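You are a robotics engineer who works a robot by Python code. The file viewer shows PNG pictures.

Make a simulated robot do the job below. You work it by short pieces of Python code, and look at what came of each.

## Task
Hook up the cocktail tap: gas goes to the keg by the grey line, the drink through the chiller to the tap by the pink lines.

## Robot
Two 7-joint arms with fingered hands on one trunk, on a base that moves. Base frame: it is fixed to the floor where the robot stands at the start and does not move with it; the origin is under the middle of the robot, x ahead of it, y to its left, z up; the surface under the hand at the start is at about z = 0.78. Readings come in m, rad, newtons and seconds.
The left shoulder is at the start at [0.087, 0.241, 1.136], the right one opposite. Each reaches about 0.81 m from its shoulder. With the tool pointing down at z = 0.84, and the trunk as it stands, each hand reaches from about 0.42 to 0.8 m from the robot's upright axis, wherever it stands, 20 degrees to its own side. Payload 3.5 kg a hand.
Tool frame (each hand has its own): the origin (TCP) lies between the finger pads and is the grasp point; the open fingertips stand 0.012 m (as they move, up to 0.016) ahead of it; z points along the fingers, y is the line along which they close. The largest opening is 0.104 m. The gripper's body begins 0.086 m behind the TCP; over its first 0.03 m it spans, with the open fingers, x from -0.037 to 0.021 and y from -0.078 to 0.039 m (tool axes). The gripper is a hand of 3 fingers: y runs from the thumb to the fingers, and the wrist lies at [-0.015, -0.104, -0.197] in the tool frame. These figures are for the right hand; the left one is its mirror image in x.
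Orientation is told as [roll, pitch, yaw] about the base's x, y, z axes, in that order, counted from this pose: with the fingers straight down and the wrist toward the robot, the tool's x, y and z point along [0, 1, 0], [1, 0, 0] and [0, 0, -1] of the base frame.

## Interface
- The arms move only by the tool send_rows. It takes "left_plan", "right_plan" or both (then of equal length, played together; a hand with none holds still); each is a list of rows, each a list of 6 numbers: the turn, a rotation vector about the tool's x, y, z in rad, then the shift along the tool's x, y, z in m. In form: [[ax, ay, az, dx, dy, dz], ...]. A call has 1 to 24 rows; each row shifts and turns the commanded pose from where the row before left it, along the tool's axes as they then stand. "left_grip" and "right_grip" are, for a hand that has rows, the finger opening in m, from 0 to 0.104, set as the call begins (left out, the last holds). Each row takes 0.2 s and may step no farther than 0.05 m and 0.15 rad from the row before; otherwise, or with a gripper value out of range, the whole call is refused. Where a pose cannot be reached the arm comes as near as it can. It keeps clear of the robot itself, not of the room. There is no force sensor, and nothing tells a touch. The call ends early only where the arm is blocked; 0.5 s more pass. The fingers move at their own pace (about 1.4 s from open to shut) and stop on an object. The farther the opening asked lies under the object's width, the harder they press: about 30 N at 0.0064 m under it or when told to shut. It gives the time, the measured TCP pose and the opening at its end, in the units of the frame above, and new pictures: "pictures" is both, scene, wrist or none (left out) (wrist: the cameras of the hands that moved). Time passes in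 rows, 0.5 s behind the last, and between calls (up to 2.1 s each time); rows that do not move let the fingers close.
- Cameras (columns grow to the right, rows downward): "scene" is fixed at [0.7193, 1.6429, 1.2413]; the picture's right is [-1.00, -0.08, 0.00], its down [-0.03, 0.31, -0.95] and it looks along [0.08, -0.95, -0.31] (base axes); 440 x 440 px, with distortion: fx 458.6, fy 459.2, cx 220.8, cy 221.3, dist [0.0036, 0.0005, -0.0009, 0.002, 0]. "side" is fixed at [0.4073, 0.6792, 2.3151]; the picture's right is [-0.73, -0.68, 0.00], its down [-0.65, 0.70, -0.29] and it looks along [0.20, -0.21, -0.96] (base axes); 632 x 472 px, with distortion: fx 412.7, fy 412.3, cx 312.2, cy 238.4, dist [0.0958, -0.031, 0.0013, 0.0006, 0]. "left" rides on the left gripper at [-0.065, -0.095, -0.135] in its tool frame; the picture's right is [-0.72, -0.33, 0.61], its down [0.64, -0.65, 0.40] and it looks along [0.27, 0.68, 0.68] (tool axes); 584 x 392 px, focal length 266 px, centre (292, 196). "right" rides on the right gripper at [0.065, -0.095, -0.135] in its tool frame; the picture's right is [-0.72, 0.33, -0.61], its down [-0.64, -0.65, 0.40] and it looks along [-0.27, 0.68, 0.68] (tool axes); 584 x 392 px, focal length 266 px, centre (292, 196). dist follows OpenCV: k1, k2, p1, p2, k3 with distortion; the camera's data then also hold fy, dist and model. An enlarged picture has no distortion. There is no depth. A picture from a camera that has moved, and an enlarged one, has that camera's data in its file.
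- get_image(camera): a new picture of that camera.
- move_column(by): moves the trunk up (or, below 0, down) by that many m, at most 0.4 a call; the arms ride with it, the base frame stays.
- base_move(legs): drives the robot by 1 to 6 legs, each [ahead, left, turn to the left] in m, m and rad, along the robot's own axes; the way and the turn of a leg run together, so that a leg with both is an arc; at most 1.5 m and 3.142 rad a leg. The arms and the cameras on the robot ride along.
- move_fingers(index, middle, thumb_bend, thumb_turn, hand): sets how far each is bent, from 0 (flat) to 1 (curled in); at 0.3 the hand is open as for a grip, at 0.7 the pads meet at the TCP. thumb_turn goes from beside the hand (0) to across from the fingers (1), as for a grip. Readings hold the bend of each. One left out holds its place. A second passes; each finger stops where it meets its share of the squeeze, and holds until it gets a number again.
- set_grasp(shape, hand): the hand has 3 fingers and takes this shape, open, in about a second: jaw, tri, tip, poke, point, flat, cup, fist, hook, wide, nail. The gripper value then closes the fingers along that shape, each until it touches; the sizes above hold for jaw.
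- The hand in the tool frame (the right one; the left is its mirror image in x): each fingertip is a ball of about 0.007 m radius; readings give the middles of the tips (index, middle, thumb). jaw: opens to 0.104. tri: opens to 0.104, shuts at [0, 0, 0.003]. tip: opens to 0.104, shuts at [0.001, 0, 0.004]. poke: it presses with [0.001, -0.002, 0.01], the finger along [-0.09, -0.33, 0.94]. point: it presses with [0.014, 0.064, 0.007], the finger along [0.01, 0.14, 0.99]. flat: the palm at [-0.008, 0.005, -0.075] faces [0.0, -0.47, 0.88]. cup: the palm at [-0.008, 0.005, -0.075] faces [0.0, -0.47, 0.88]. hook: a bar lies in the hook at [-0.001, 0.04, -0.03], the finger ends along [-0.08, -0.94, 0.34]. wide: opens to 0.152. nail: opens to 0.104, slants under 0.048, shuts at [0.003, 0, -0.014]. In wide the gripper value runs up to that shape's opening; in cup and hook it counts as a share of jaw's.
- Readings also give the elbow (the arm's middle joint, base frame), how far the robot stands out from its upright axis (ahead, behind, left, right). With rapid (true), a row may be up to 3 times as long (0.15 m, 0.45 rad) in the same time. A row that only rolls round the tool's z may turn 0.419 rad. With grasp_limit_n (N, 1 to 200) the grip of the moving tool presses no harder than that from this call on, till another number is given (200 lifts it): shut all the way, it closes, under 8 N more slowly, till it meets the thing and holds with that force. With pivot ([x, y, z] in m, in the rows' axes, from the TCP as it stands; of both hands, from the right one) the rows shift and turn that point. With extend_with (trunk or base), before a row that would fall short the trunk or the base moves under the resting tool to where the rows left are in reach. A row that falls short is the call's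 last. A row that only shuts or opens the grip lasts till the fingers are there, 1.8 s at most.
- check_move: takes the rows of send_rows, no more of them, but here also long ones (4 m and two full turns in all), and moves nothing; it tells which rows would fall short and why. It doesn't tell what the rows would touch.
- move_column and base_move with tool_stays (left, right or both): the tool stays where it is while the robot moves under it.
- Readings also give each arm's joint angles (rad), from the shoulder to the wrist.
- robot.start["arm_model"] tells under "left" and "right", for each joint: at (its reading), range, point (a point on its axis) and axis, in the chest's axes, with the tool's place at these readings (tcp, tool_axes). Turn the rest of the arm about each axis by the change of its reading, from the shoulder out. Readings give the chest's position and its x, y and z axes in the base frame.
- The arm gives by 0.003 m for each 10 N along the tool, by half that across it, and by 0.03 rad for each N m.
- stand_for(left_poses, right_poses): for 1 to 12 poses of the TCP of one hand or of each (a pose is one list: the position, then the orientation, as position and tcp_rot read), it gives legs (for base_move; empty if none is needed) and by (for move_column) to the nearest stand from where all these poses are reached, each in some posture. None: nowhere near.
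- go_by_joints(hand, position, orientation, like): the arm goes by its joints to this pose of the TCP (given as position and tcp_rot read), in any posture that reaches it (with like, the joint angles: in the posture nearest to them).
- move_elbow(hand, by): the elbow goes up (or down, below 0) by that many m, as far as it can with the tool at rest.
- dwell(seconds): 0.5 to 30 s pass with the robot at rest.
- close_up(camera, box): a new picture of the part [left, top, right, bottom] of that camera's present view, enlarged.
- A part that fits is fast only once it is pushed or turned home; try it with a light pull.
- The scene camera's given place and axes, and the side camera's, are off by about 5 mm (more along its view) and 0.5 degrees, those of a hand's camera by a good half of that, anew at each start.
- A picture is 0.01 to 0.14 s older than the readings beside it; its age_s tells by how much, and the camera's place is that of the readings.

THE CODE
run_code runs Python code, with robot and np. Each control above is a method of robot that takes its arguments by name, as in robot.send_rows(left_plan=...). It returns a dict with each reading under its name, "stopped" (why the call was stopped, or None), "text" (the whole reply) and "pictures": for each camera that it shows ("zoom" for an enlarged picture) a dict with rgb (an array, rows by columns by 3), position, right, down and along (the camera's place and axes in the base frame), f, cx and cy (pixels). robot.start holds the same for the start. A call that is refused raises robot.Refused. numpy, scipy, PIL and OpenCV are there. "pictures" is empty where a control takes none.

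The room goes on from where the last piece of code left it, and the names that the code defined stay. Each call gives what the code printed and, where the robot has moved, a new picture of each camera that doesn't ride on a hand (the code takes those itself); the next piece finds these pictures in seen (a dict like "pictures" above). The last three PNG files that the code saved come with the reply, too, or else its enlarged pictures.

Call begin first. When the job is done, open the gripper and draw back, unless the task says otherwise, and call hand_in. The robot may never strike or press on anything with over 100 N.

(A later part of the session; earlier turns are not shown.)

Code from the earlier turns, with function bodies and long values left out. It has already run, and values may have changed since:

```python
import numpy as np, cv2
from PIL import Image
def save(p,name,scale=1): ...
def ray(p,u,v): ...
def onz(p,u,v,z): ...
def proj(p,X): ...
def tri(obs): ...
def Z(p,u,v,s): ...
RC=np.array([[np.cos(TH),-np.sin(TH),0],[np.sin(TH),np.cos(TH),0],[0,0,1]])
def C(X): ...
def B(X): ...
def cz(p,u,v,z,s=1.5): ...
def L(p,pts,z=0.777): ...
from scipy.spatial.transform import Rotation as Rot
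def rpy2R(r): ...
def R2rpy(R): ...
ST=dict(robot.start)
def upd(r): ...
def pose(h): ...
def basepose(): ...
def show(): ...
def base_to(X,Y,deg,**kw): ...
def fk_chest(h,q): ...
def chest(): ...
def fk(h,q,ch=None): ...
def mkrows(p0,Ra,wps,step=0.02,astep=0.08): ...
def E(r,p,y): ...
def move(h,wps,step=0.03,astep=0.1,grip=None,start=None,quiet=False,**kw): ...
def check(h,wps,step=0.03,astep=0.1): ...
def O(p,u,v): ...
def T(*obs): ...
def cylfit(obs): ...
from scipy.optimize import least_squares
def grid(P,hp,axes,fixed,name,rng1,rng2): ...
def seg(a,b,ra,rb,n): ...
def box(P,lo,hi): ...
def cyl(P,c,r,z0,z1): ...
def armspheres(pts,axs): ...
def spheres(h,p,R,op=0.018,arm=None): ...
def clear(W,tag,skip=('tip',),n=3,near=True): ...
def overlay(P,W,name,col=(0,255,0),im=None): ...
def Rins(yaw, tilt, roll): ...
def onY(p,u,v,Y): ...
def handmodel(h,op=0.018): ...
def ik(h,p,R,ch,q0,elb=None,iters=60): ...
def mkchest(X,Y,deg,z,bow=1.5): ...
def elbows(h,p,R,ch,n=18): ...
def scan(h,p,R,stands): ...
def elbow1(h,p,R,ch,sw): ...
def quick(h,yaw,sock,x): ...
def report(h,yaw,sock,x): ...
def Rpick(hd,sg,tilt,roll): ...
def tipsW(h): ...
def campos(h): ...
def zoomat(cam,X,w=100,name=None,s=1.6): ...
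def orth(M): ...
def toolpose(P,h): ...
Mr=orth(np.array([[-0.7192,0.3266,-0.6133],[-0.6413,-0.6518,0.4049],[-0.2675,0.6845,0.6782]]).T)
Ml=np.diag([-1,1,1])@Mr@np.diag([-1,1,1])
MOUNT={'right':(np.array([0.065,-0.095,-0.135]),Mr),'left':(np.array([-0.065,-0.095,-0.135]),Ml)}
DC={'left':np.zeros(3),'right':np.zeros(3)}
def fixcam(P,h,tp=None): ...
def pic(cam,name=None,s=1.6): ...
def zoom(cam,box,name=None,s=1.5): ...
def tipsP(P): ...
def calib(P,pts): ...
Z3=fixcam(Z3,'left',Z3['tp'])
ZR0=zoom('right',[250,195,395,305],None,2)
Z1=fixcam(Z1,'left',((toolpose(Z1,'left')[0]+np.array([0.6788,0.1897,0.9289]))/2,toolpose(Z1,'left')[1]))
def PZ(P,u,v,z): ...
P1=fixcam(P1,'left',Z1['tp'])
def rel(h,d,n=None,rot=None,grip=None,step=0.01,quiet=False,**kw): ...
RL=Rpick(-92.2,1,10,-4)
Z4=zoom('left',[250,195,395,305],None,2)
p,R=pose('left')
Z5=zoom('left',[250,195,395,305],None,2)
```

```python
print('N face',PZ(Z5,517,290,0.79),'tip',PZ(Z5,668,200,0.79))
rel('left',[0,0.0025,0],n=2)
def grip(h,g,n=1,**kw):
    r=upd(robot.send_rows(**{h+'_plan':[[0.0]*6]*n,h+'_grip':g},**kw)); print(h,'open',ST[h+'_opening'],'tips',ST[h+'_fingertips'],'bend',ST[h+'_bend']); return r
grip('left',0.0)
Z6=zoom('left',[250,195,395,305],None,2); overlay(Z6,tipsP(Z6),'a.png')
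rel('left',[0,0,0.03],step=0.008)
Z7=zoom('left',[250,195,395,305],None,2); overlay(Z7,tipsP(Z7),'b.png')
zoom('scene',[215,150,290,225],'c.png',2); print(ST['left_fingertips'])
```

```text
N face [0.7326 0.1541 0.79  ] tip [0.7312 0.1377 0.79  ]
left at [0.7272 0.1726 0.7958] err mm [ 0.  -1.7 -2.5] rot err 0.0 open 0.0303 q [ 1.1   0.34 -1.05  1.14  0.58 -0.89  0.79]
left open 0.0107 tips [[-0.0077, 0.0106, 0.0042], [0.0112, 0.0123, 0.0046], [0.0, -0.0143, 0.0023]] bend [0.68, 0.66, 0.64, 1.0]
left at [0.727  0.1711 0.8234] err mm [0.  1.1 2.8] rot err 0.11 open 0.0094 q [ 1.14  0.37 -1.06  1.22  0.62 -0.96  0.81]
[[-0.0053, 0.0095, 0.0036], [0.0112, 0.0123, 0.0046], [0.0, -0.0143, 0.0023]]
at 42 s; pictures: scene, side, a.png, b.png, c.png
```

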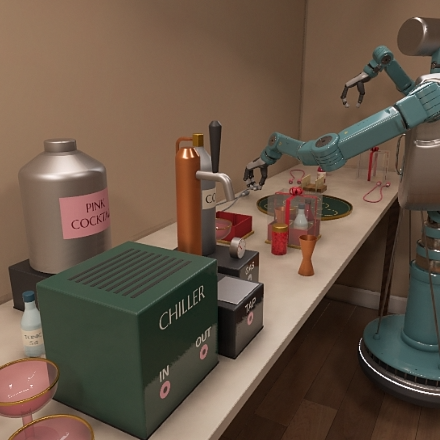

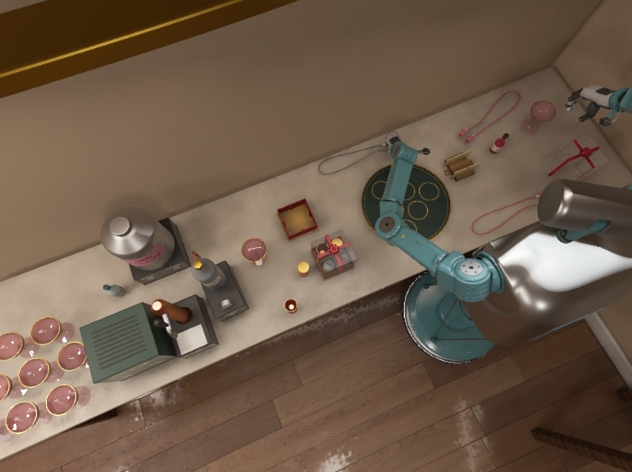

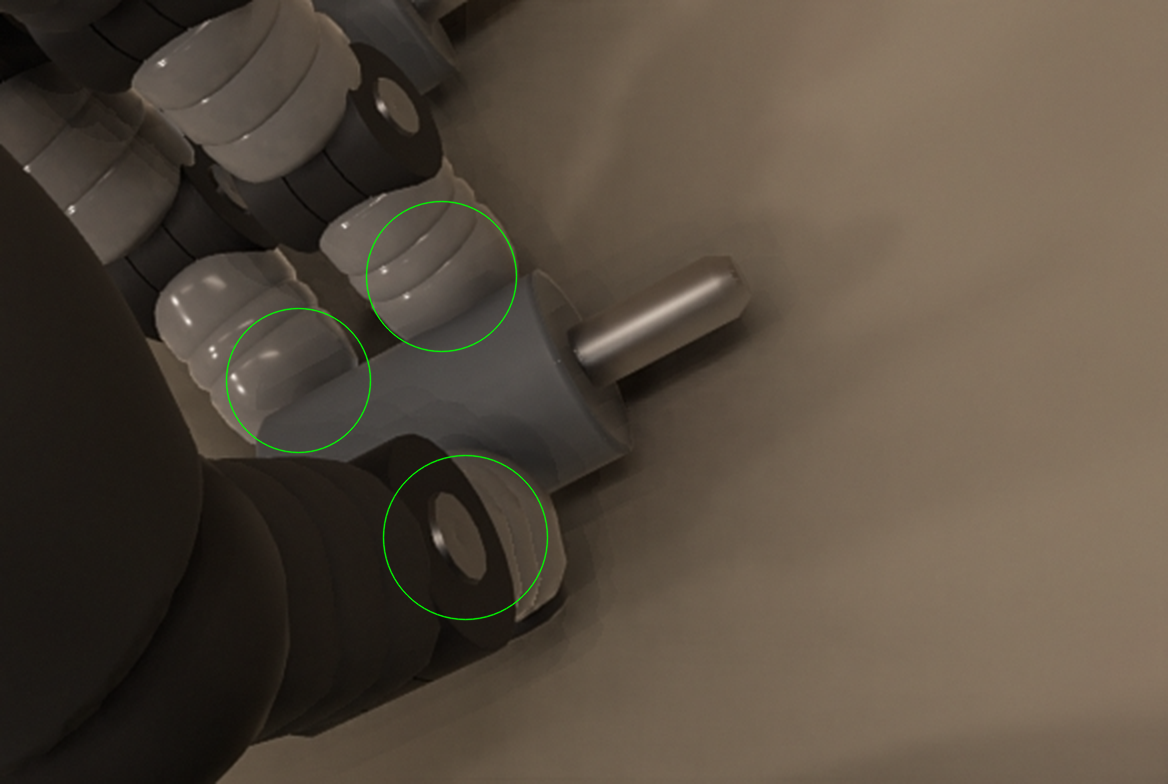

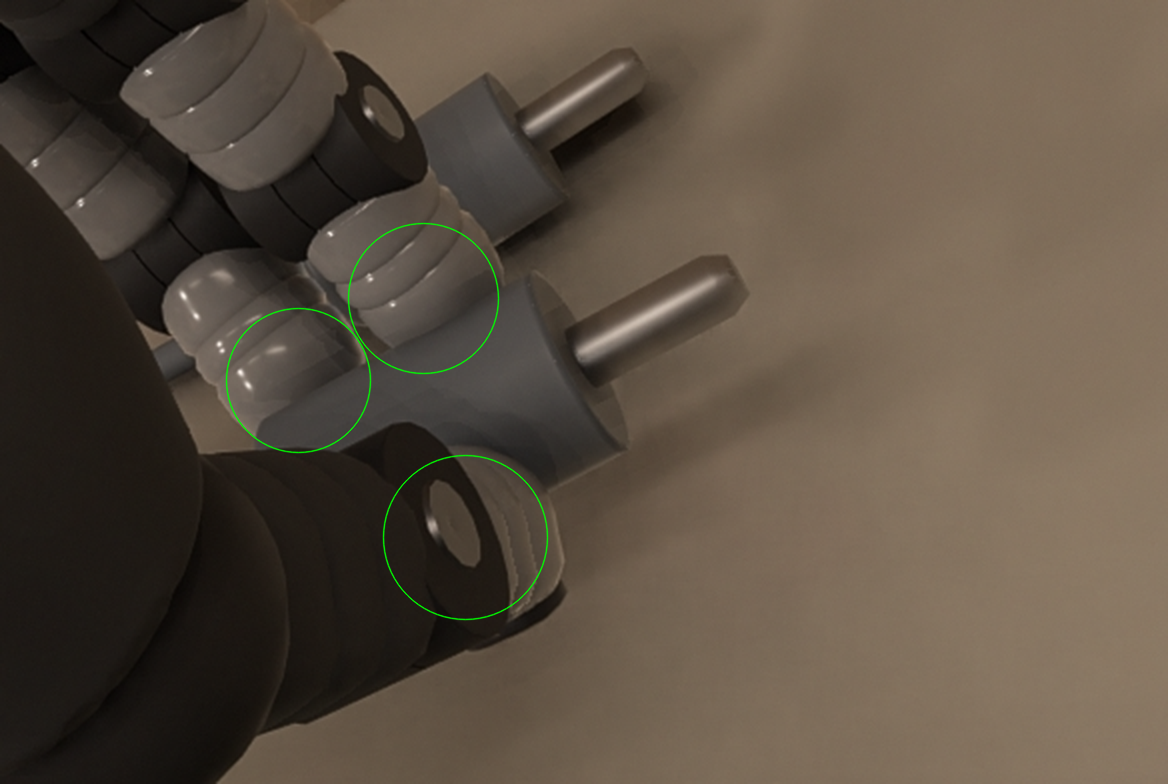

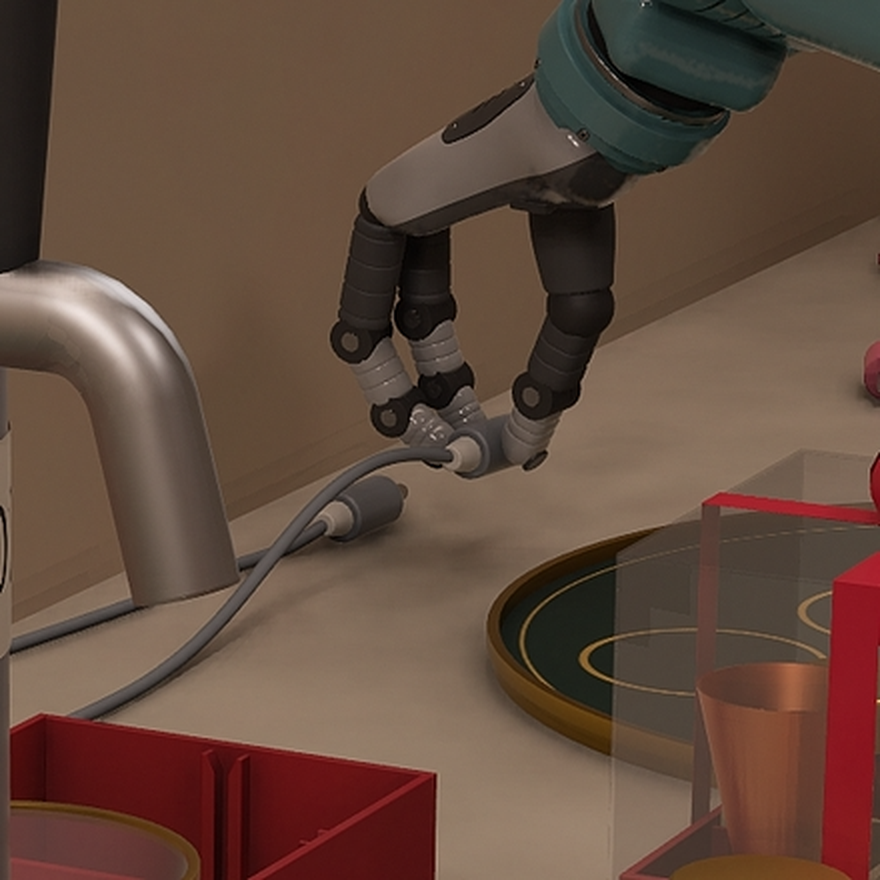

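```python
ZLg=Z7
move('left',[([0.715,0.20,0.88],RL),([0.65,0.45,0.96],RL)],step=0.02)
r=upd(robot.base_move(legs=[[0,0.28,0]],tool_stays='left')); show()
Z8=zoom('left',[250,195,395,305],None,2); overlay(Z8,tipsP(Z8),'a.png')
zoom('side',[290,110,440,220],'b.png',1.6)
RR=Rpick(-93,1,15,-8)
check('right',[([0.62,0.12,1.0],RR),([0.774,0.173,0.793],RR)])
```

```text
left at [0.6515 0.4486 0.9589] err mm [-1.5  1.4  1.1] rot err 0.37 open 0.0094 q [ 1.11  1.12 -0.79  1.56  1.26 -1.04  0.32]
t 52.1 base [0.057  0.3254 0.1785] chest [0.1139 0.3297 1.1678] travel [-0.261, 0.493]
left [0.6523 0.4403 0.9605] rpy [-9.7 -4.  -2.7] open 0.0092 elbow [0.3801 0.7089 1.0555] q [ 1.26  0.56 -1.    1.78  0.72 -1.38  1.  ]
right [ 0.4855 -0.0072  1.1187] rpy [-0.  -0.1 -1.7] open 0.0288 elbow [ 0.2487 -0.1887  1.1424] q [ 1.32  1.23 -0.46  2.22  1.36 -1.82  0.8 ]
every row is in reach
right fingertips at the last pose, as now bent (base frame): [[0.798, -0.166, 0.79], [0.789, -0.18, 0.795], [0.755, -0.15, 0.787]]
at 52 s; pictures: scene, side, a.png, b.png
```

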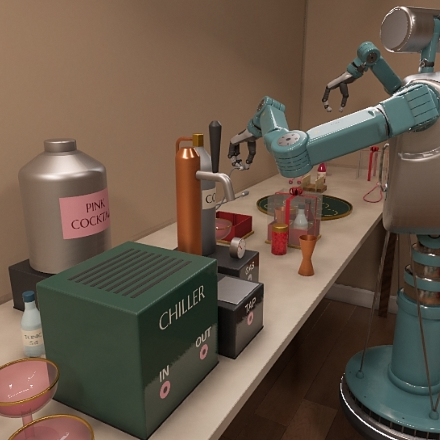

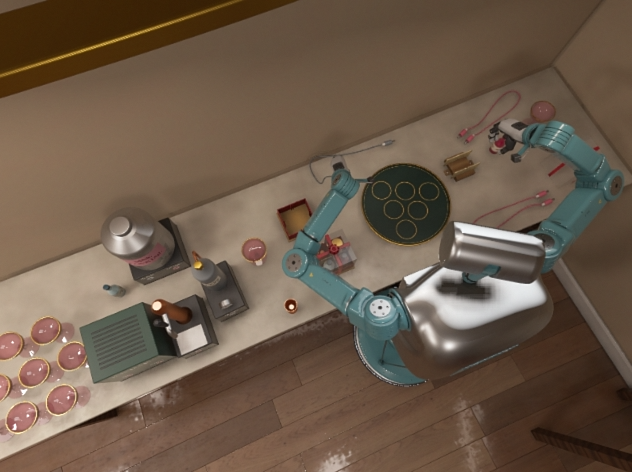

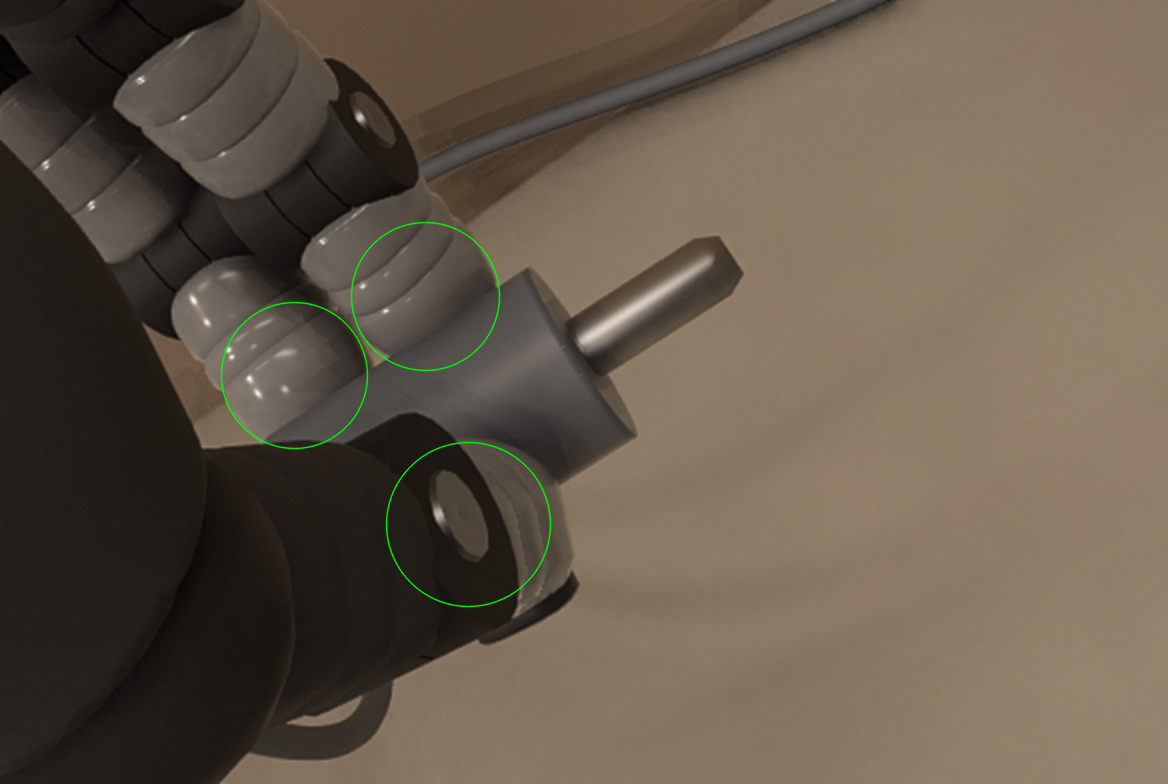

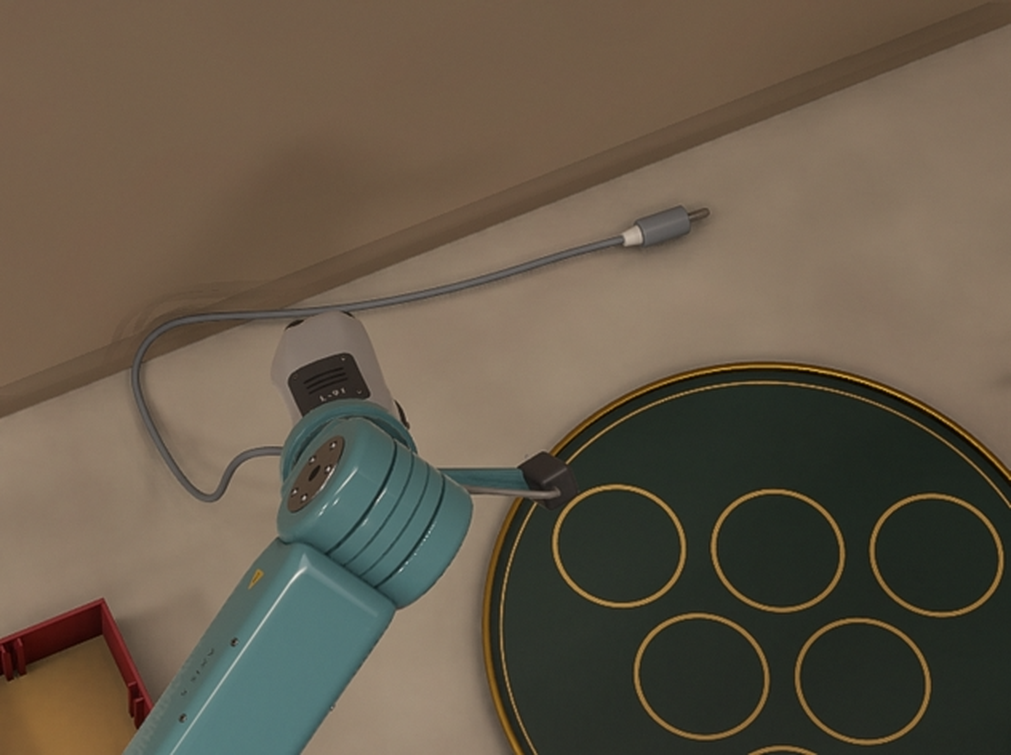

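```python
print(ST['left_fingertips'],ST['left_bend'])
upd(robot.dwell(seconds=4))
Z9=zoom('left',[250,195,395,305],None,2); overlay(Z9,tipsP(Z9),'a.png'); print(ST['left_fingertips'],ST['left_bend'],ST['left_opening'])
def zoomat(cam,X,w=100,name=None,s=1.6,ar=None):
    P=pic(cam); c=proj(P,B(X)); H,Wd=P['rgb'].shape[:2]; hh=w*H/Wd
    l=np.clip(c[0]-w/2,0,Wd-w); t=np.clip(c[1]-hh/2,0,H-hh)
    return zoom(cam,[l,t,l+w,t+hh],name,s)
S1=zoomat('scene',pose('left')[0],45,'b.png',2)
```

```text
[[-0.0052, 0.0102, 0.0045], [0.01, 0.0111, 0.0021], [-0.0011, -0.0139, 0.0016]] [0.67, 0.67, 0.64, 1.0]
[[-0.0049, 0.0097, 0.0041], [0.0128, 0.0124, 0.004], [0.0013, -0.0144, 0.0019]] [0.68, 0.66, 0.64, 1.0] 0.0085
at 56 s; pictures: scene, side, a.png, b.png
```

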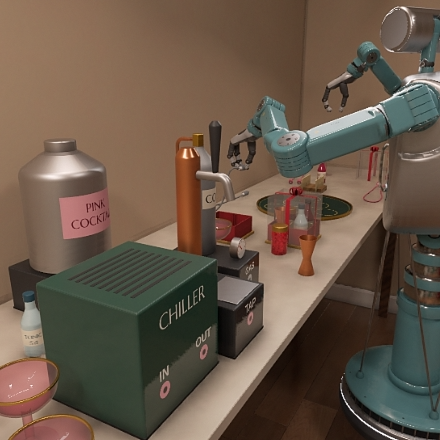

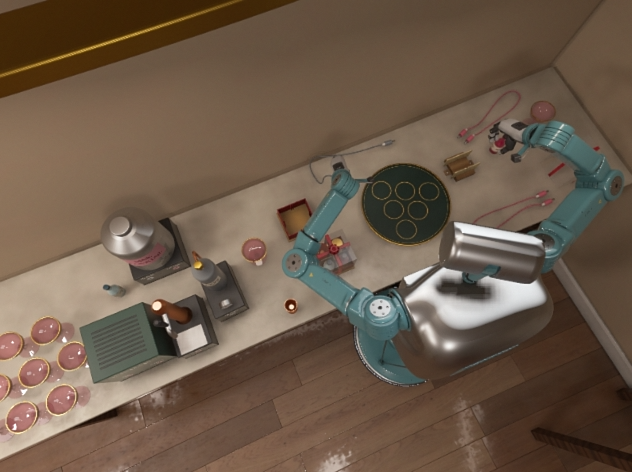

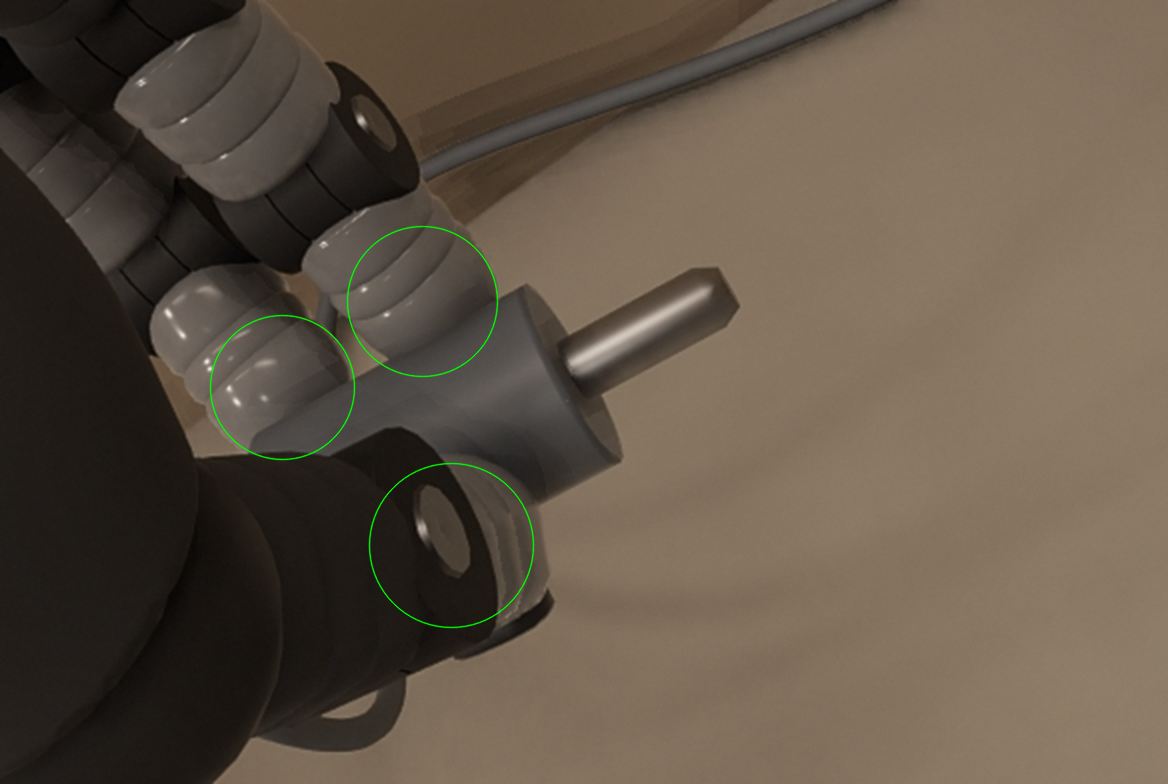

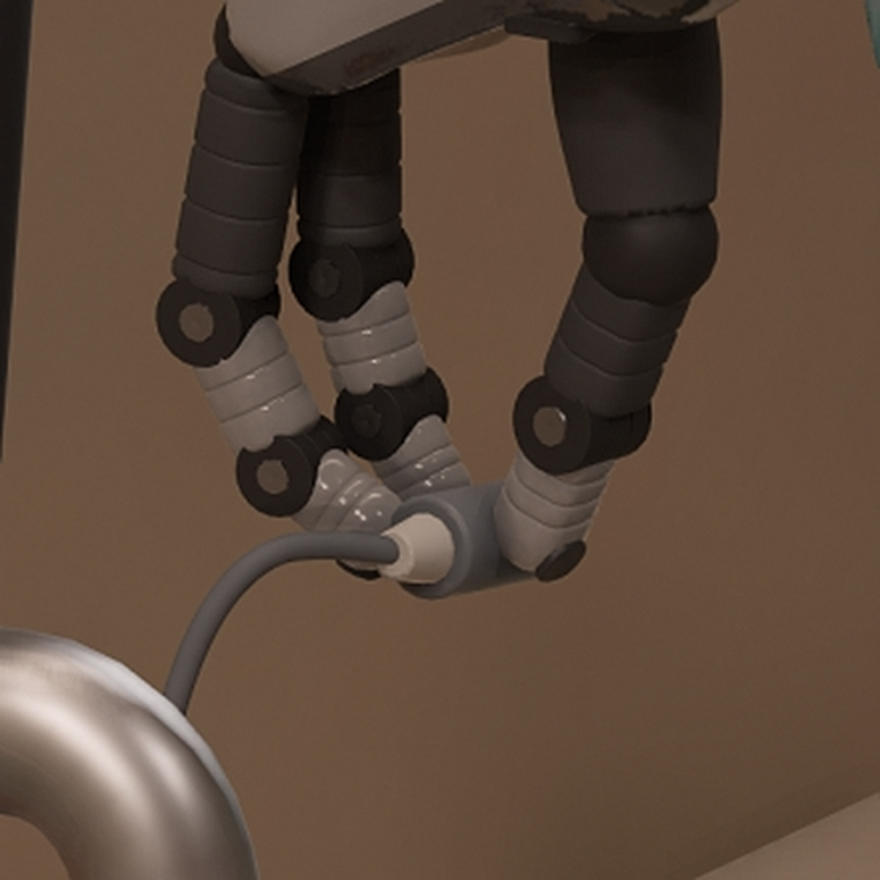

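```python
move('left',([0.67,0.45,0.803],RL),step=0.02)
def strip(n,name,h='left',box=[270,205,360,290]):
    ims=[]
    for i in range(n):
        upd(robot.dwell(seconds=0.5)); P=zoom(h,box); ims.append(cv2.resize(P['rgb'],None,fx=0.66,fy=0.66,interpolation=cv2.INTER_AREA)); print(ST['time'],ST[h+'_opening'],np.array(ST[h+'_fingertips']).ravel())
    return np.hstack(ims)
a=strip(4,None)
grip('left',0.0,n=3,grasp_limit_n=12)
b=strip(4,None)
Image.fromarray(np.vstack([a,b])).save('a.png')
```

```text
left at [0.6682 0.45   0.8009] err mm [1.8 0.  2.1] rot err 0.24 open 0.0085 q [ 1.02  0.52 -1.1   1.52  0.5  -1.01  0.99]
58.6 0.0085 [-0.0049  0.0097  0.0041  0.0128  0.0124  0.004   0.0013 -0.0144  0.0019]
59.1 0.0085 [-0.0049  0.0097  0.0041  0.0128  0.0124  0.004   0.0013 -0.0144  0.0019]
59.6 0.0085 [-0.0049  0.0097  0.0041  0.0128  0.0124  0.004   0.0013 -0.0144  0.0019]
60.1 0.0085 [-0.0049  0.0097  0.0041  0.0128  0.0124  0.004   0.0013 -0.0144  0.0019]
left open 0.0115 tips [[-0.0058, 0.0105, 0.0041], [0.0116, 0.0117, 0.0031], [0.0, -0.0164, 0.0034]] bend [0.68, 0.67, 0.64, 1.0]
61.7 0.011 [-0.0055  0.0095  0.0045  0.011   0.0114  0.0031  0.     -0.0164  0.0034]
62.2 0.011 [-0.0055  0.0095  0.0045  0.011   0.0114  0.0031  0.     -0.0164  0.0034]
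62.7 0.011 [-0.0055  0.0095  0.0045  0.011   0.0114  0.0031  0.     -0.0164  0.0034]
63.2 0.0111 [-0.0055  0.0095  0.0045  0.011   0.0114  0.0031  0.     -0.0164  0.0034]
at 63 s; pictures: scene, side, a.png
```

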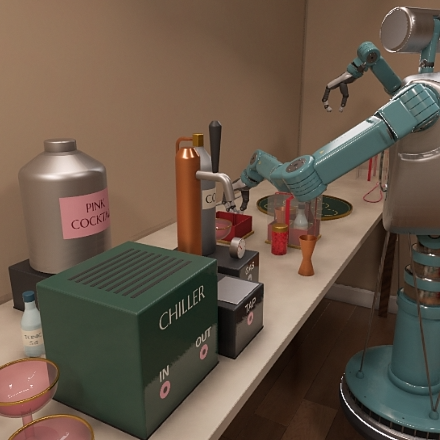

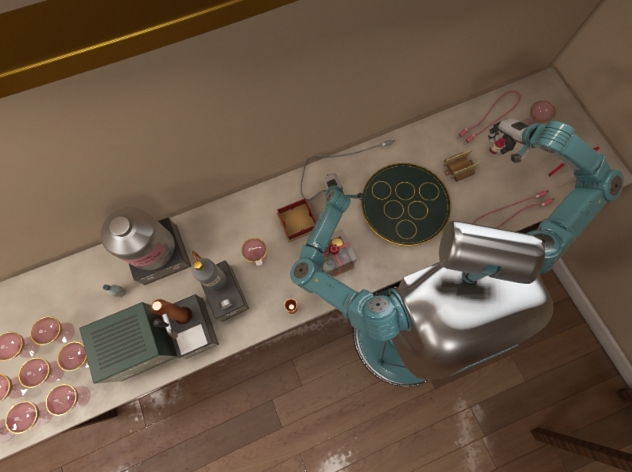

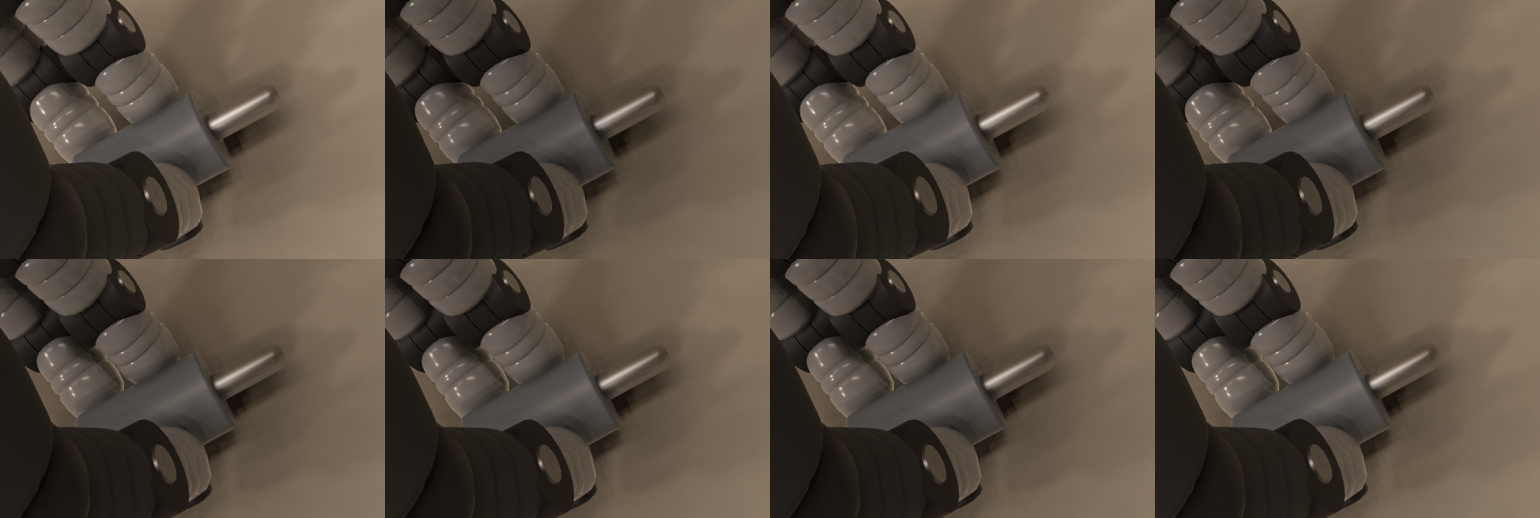

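```python
move('left',([0.64,0.46,0.95],RL),step=0.02)
W,tag=spheres('right',np.array([0.774,0.173,0.793]),RR,op=0.03); print(clear(W,tag,n=4))
move('right',[([0.62,0.10,1.0],RR),([0.74,0.13,0.88],RR)],grip=0.03)
upd(robot.dwell(seconds=0.5))
Y1=zoomat('right',[0.774,0.16,0.79],170,None,2); overlay(Y1,tipsP(Y1),'a.png')
Y0=zoom('side',[360,115,420,175],'b.png',1.6)
```

```text
left at [0.6414 0.4609 0.9515] err mm [-1.4 -0.9 -1.5] rot err 0.2 open 0.0106 q [ 1.21  0.62 -0.98  1.84  0.72 -1.38  1.  ]
[(0.0062, 'wall', 'finger'), (0.0068, 'counter', 'thumb'), (0.0401, 'tray', 'thumb'), (0.1758, 'jig', 'flange')]
right at [0.7385 0.1287 0.8793] err mm [1.5 1.3 0.7] rot err 0.23 open 0.0288 q [ 1.27  0.41 -1.16  1.3   0.36 -1.31  0.84]
at 69 s; pictures: scene, side, a.png, b.png
```

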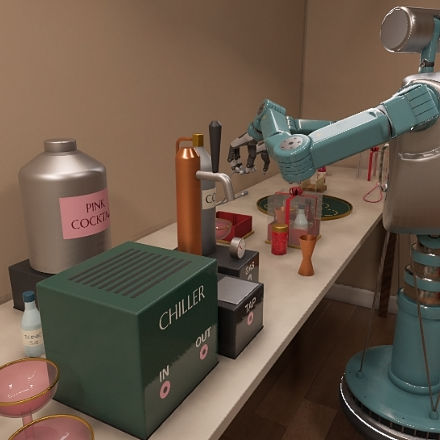

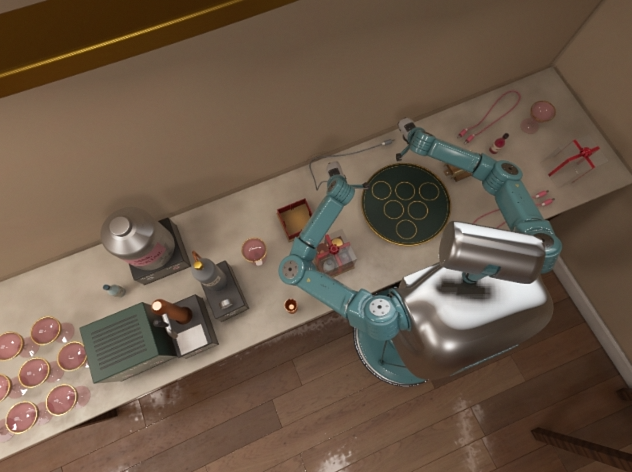

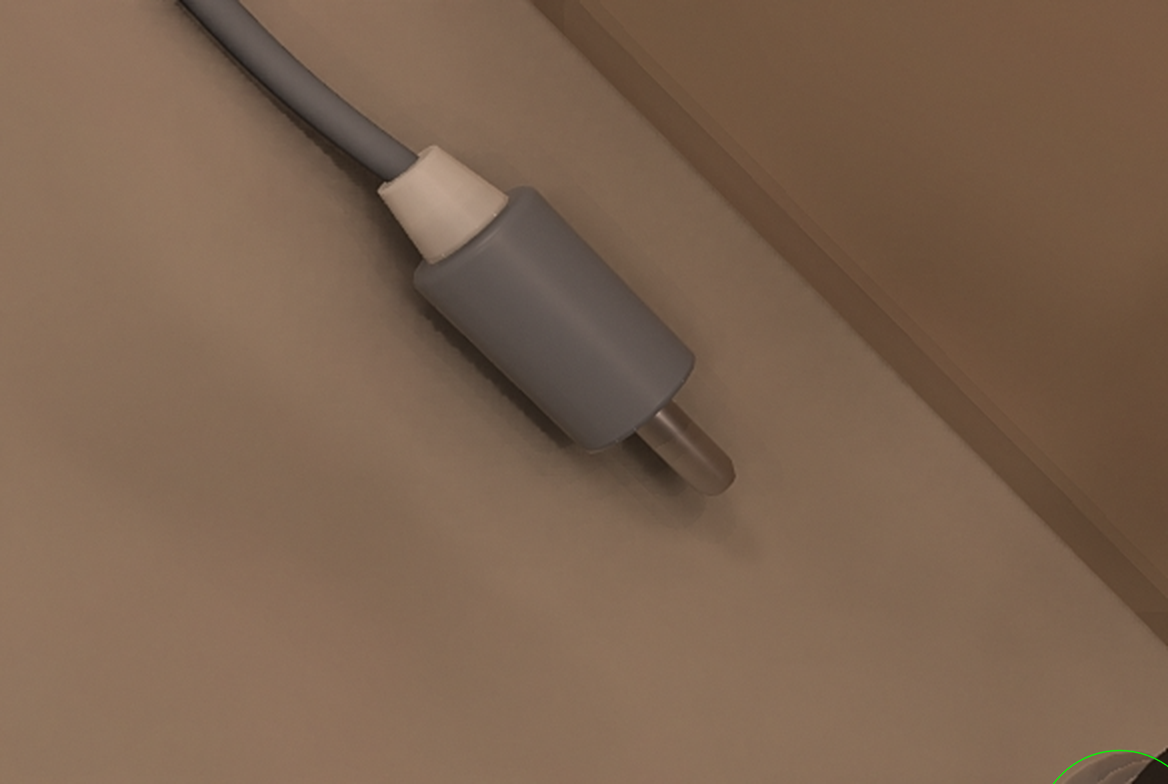

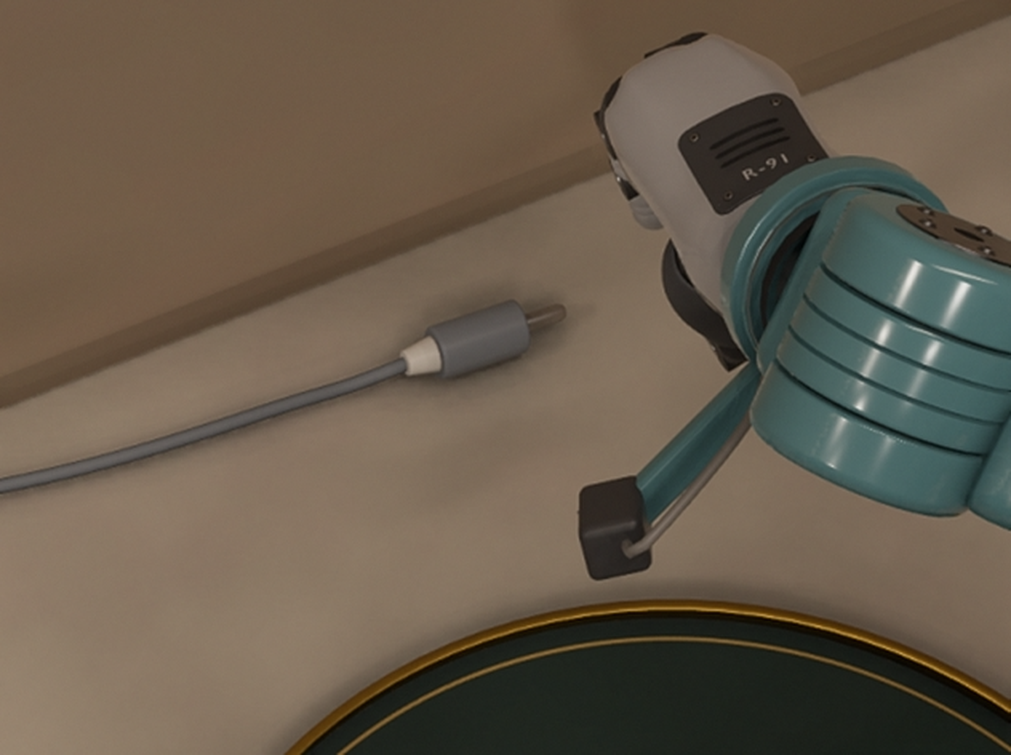

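```python
PR,PLn,PINR,PINL=0.009,0.030,0.003,0.016
def pj(P,X): return (proj(P,B(X))+0.5)*P.get('_s',1)-0.5
def drawplug(P,f,a,name=None,im=None,col=(0,255,0)):
    s=P.get('_s',1)
    if im is None: im=np.array(Image.fromarray(P['rgb']).resize((int(P['rgb'].shape[1]*s),int(P['rgb'].shape[0]*s)),Image.LANCZOS))
    o=C(P['position']); n=np.cross(a,f-o); n/=np.linalg.norm(n); m=np.cross(a,n)
    def pl_(pts): cv2.polylines(im,[np.array([pj(P,x)*16 for x in pts]).astype(np.int32)],False,col,1,cv2.LINE_AA,4)
    for t,r in((0,PR),(-PLn,PR),(0,PINR),(PINL-0.002,PINR),(PINL,0.0015),(-PLn-0.01,0.004)):
        pl_([f+a*t+r*(np.cos(x)*n+np.sin(x)*m) for x in np.linspace(0,2*np.pi,30)])
    for sg in(1,-1):
        pl_([f+sg*n*PR,f-a*PLn+sg*n*PR]); pl_([f+sg*n*PINR,f+a*(PINL-0.002)+sg*n*PINR])
    if name: Image.fromarray(im).save(name)
    return im
def dirv(hd,el): return np.array([np.cos(el)*np.cos(hd),np.cos(el)*np.sin(hd),np.sin(el)])
def fitplug(obs,f0,a0,flat=None,wa=0.0,verbose=True):
    # obs: (P,kind,u,v); kinds: 'b' body edge, 'p' pin edge, number t: point on axis at t, 'fc'/'rc': point on front/rear rim
    rays=[(k,)+tuple(C(x) for x in ray(*O(P,u,v))) for P,k,u,v in obs]
    a0=np.array(a0,float); e1=np.cross(a0,[0.1,0.2,1]); e1/=np.linalg.norm(e1); e2=np.cross(a0,e1)
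    def un(x):
        a=a0+x[3]*e1+x[4]*e2; return np.array(f0)+x[:3],a/np.linalg.norm(a)
    def res(x):
        f,a=un(x); out=[]
        for k,o,d in rays:
            if k in('b','p'):
                n=np.cross(a,d); n/=np.linalg.norm(n); out.append(abs(n@(o-f))-(PR if k=='b' else PINR))
            elif k in('fc','rc'):
                c=f-a*(PLn if k=='rc' else 0); n=np.cross(a,d); n/=np.linalg.norm(n); m=np.cross(a,n); t=np.linspace(0,2*np.pi,360)[:,None]
                Q=c+PR*0.97*(np.cos(t)*n+np.sin(t)*m); out.append(np.linalg.norm(np.cross(Q-o,d),axis=1).min())
            else: out+=list(np.cross(f+a*k-o,d))
        if flat is not None: out+=[(f[2]-flat)*3,a[2]*0.1]
        out+=list(x[:3]*0.02)+list(x[3:]*(0.0003+wa))
        return np.array(out)*1000
    s=least_squares(res,np.zeros(5),x_scale=[.001]*3+[.05]*2,diff_step=None); f,a=un(s.x)
    if verbose: print('face',f,'axis',a,'heading',np.degrees(np.arctan2(a[1],a[0])).round(1),'elev',np.degrees(np.arcsin(a[2])).round(1),'rms mm',np.sqrt(np.mean(s.fun**2)).round(2))
    return f,a
obs=[(Y1,'b',540,196),(Y1,'b',688,348),(Y1,'b',420,290),(Y1,'b',578,443),(Y1,'p',675,403),(Y1,'p',725,457),(Y1,'p',638,433),(Y1,'p',690,483),(Y1,0.0155,716,478),(Y1,-0.04,406,169)]
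f,a=fitplug(obs,[0.774,0.152,0.789],[0,-1,0]); f,a=fitplug(obs,f,a,flat=0.789); drawplug(Y1,f,a,'a.png')
print('wall',PZ(Y1,700,172,0.78),PZ(Y1,1100,580,0.78))
```

```text
face [0.7813 0.1528 0.7861] axis [-0.067  -0.9975  0.0206] heading -93.8 elev 1.2 rms mm 0.09
face [0.7792 0.1538 0.789 ] axis [-0.0498 -0.9988 -0.0003] heading -92.9 elev -0.0 rms mm 0.14
wall [0.8234 0.1607 0.78  ] [0.8234 0.062  0.78  ]
at 69 s; pictures: a.png
```

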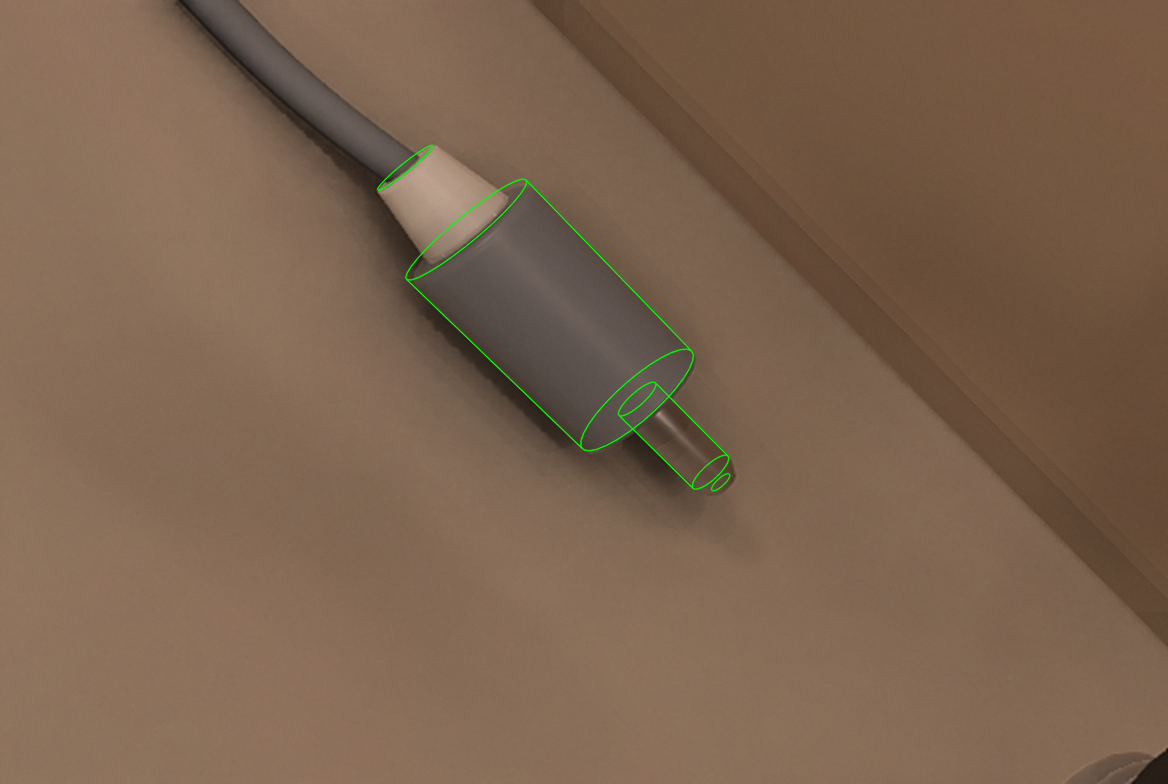

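```python
Ra=Rpick(-93,1,15,-11); Rb=Rpick(-93,1,15,-4)
W,tag=spheres('right',np.array([0.778,0.1748,0.795]),Ra,op=0.029); print(clear(W,tag,n=2))
move('right',[([0.765,0.1748,0.835],Ra),([0.778,0.1748,0.815],Ra)],step=0.012)
Y2=zoom('right',[230,195,375,305],None,2); overlay(Y2,tipsP(Y2),'a.png'); drawplug(Y2,f,a,'a.png',im=np.array(Image.open('a.png')))
```

```text
[(0.0046, 'wall', 'finger'), (0.0075, 'counter', 'thumb')]
right at [0.7783 0.1759 0.8148] err mm [-0.3 -1.1  0.2] rot err 0.35 open 0.0288 q [ 1.25  0.13 -1.2   0.83  0.21 -1.04  0.9 ]
at 71 s; pictures: scene, side, a.png
```

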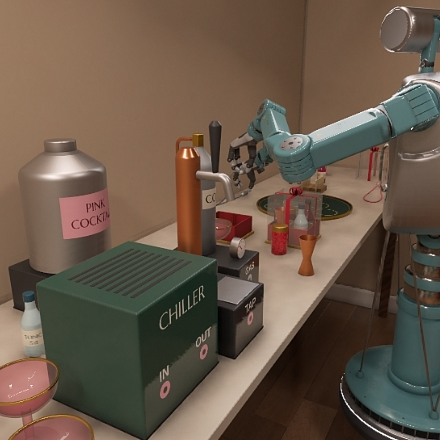

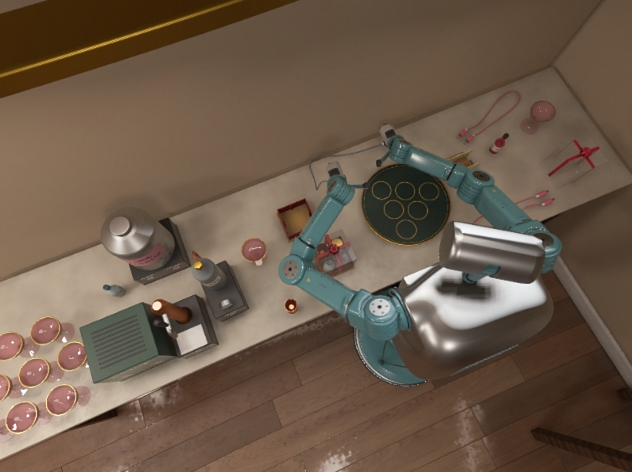

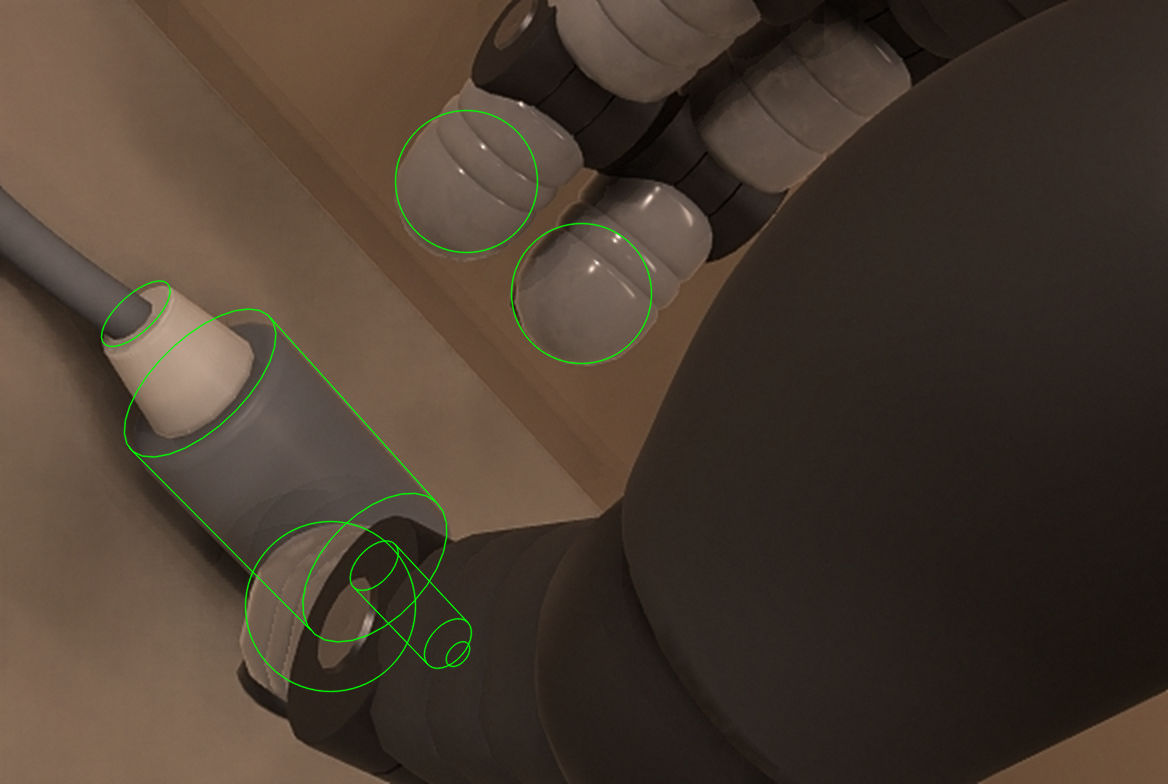

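```python
move('right',[([0.778,0.1748,0.795],Ra),([0.773,0.175,0.7945],Rpick(-93,1,15,-8)),([0.767,0.1753,0.7925],Rb)],step=0.004,astep=0.03)
upd(robot.dwell(seconds=0.5))
Y3=zoom('right',[230,195,375,305],None,2); overlay(Y3,tipsP(Y3),'a.png'); print(tipsP(Y3))
zoomat('scene',pose('right')[0],45,'b.png',2)
```

```text
right at [0.7669 0.1758 0.7945] err mm [ 0.1 -0.5 -2. ] rot err 0.34 open 0.0302 q [ 1.26  0.08 -1.17  0.71  0.31 -1.03  0.78]
[[0.7891 0.1793 0.7907 0.0072]
 [0.7868 0.1629 0.7947 0.0072]
 [0.7434 0.1761 0.789  0.0072]]
at 74 s; pictures: scene, side, a.png, b.png
```

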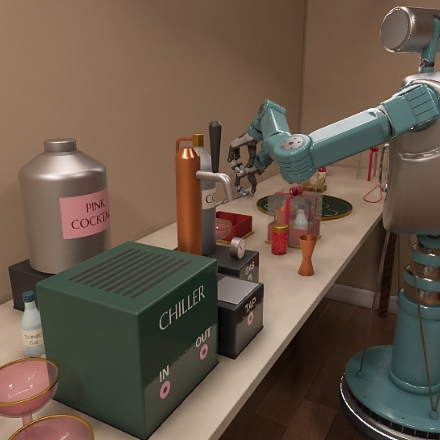

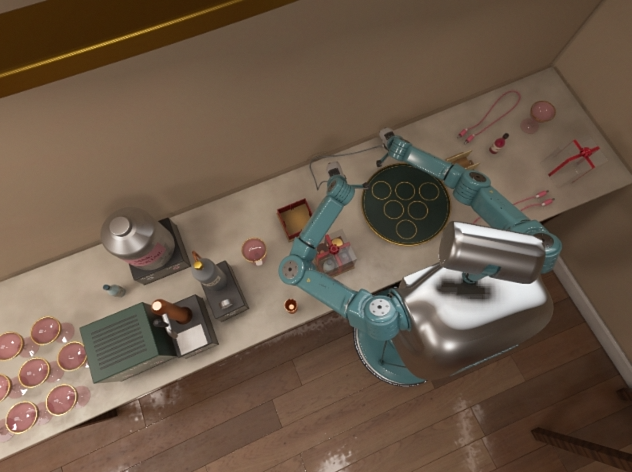

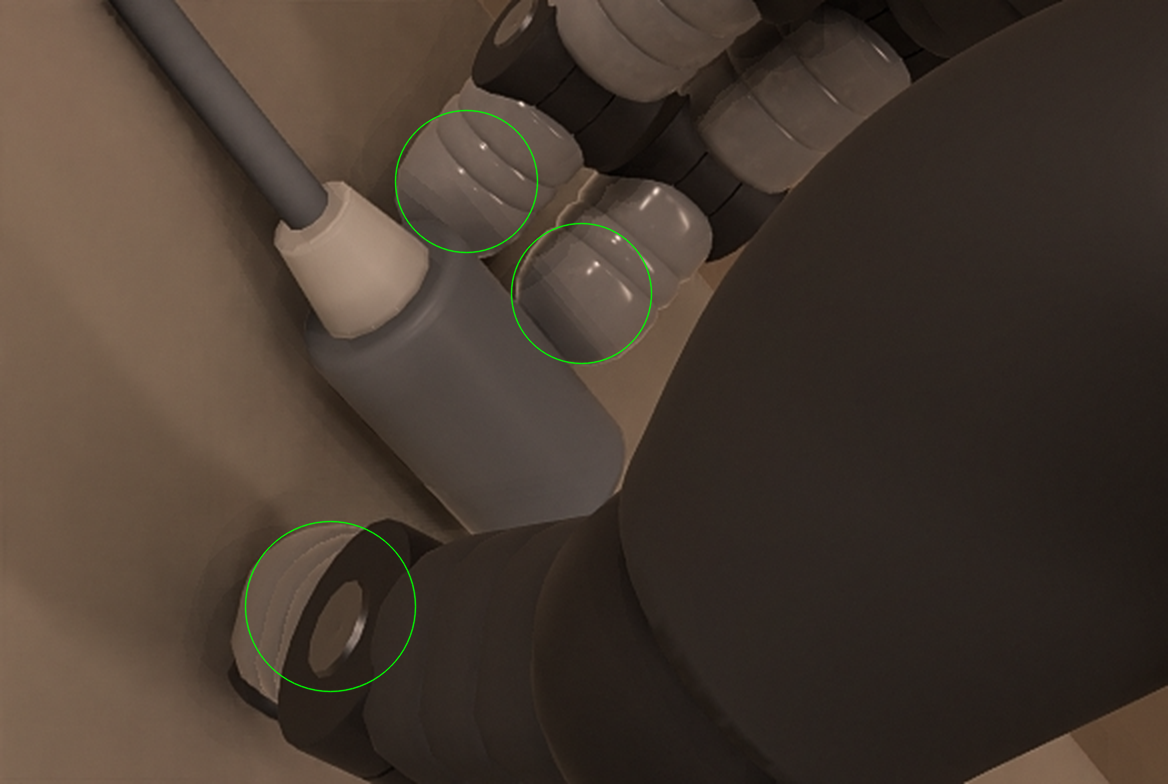

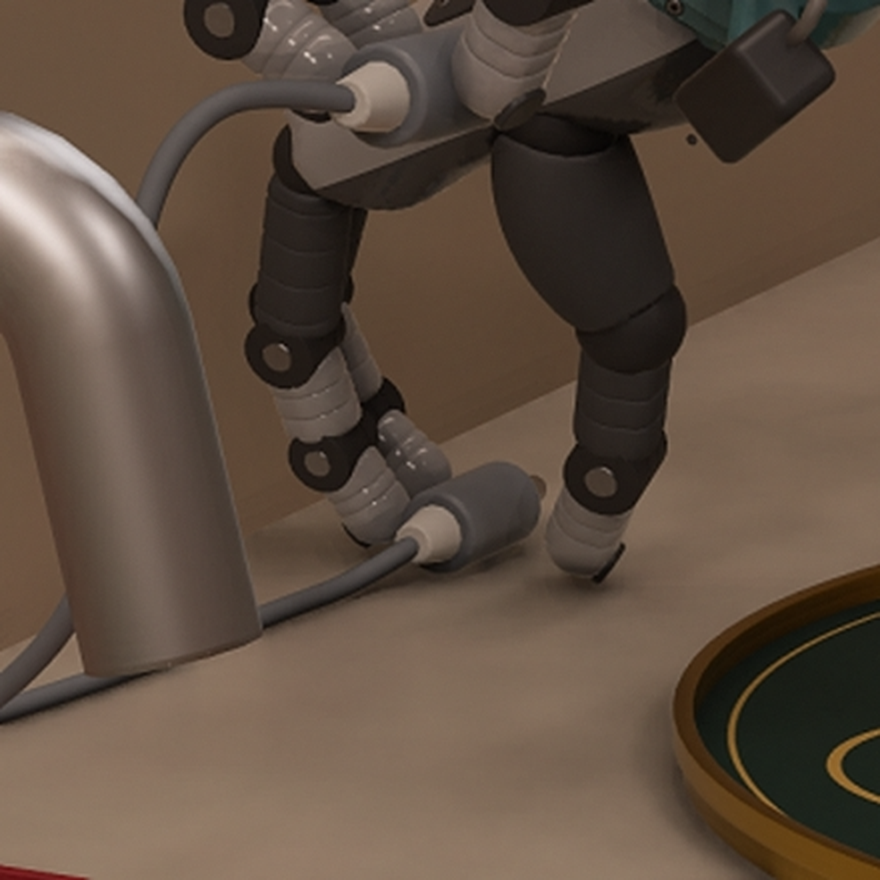

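```python
obs=[(Y3,'b',490,268),(Y3,'b',615,425),(Y3,'b',318,372),(Y3,'b',465,525),(Y3,-0.04,307,212),(Y3,'fc',612,495)]
f,a=fitplug(obs,f,a); f,a=fitplug(obs,f,a,flat=0.789); drawplug(Y3,f,a,'a.png')
print('tips along',(tipsP(Y3)[:,:3]-f)@a)
```

```text
face [0.7701 0.1545 0.7901] axis [-0.0622 -0.9975  0.0348] heading -93.6 elev 2.0 rms mm 0.15
face [0.771  0.1542 0.789 ] axis [-0.0349 -0.9994  0.0005] heading -92.0 elev 0.0 rms mm 0.2
tips along [-0.0257 -0.0093 -0.021 ]
at 74 s; pictures: a.png
```

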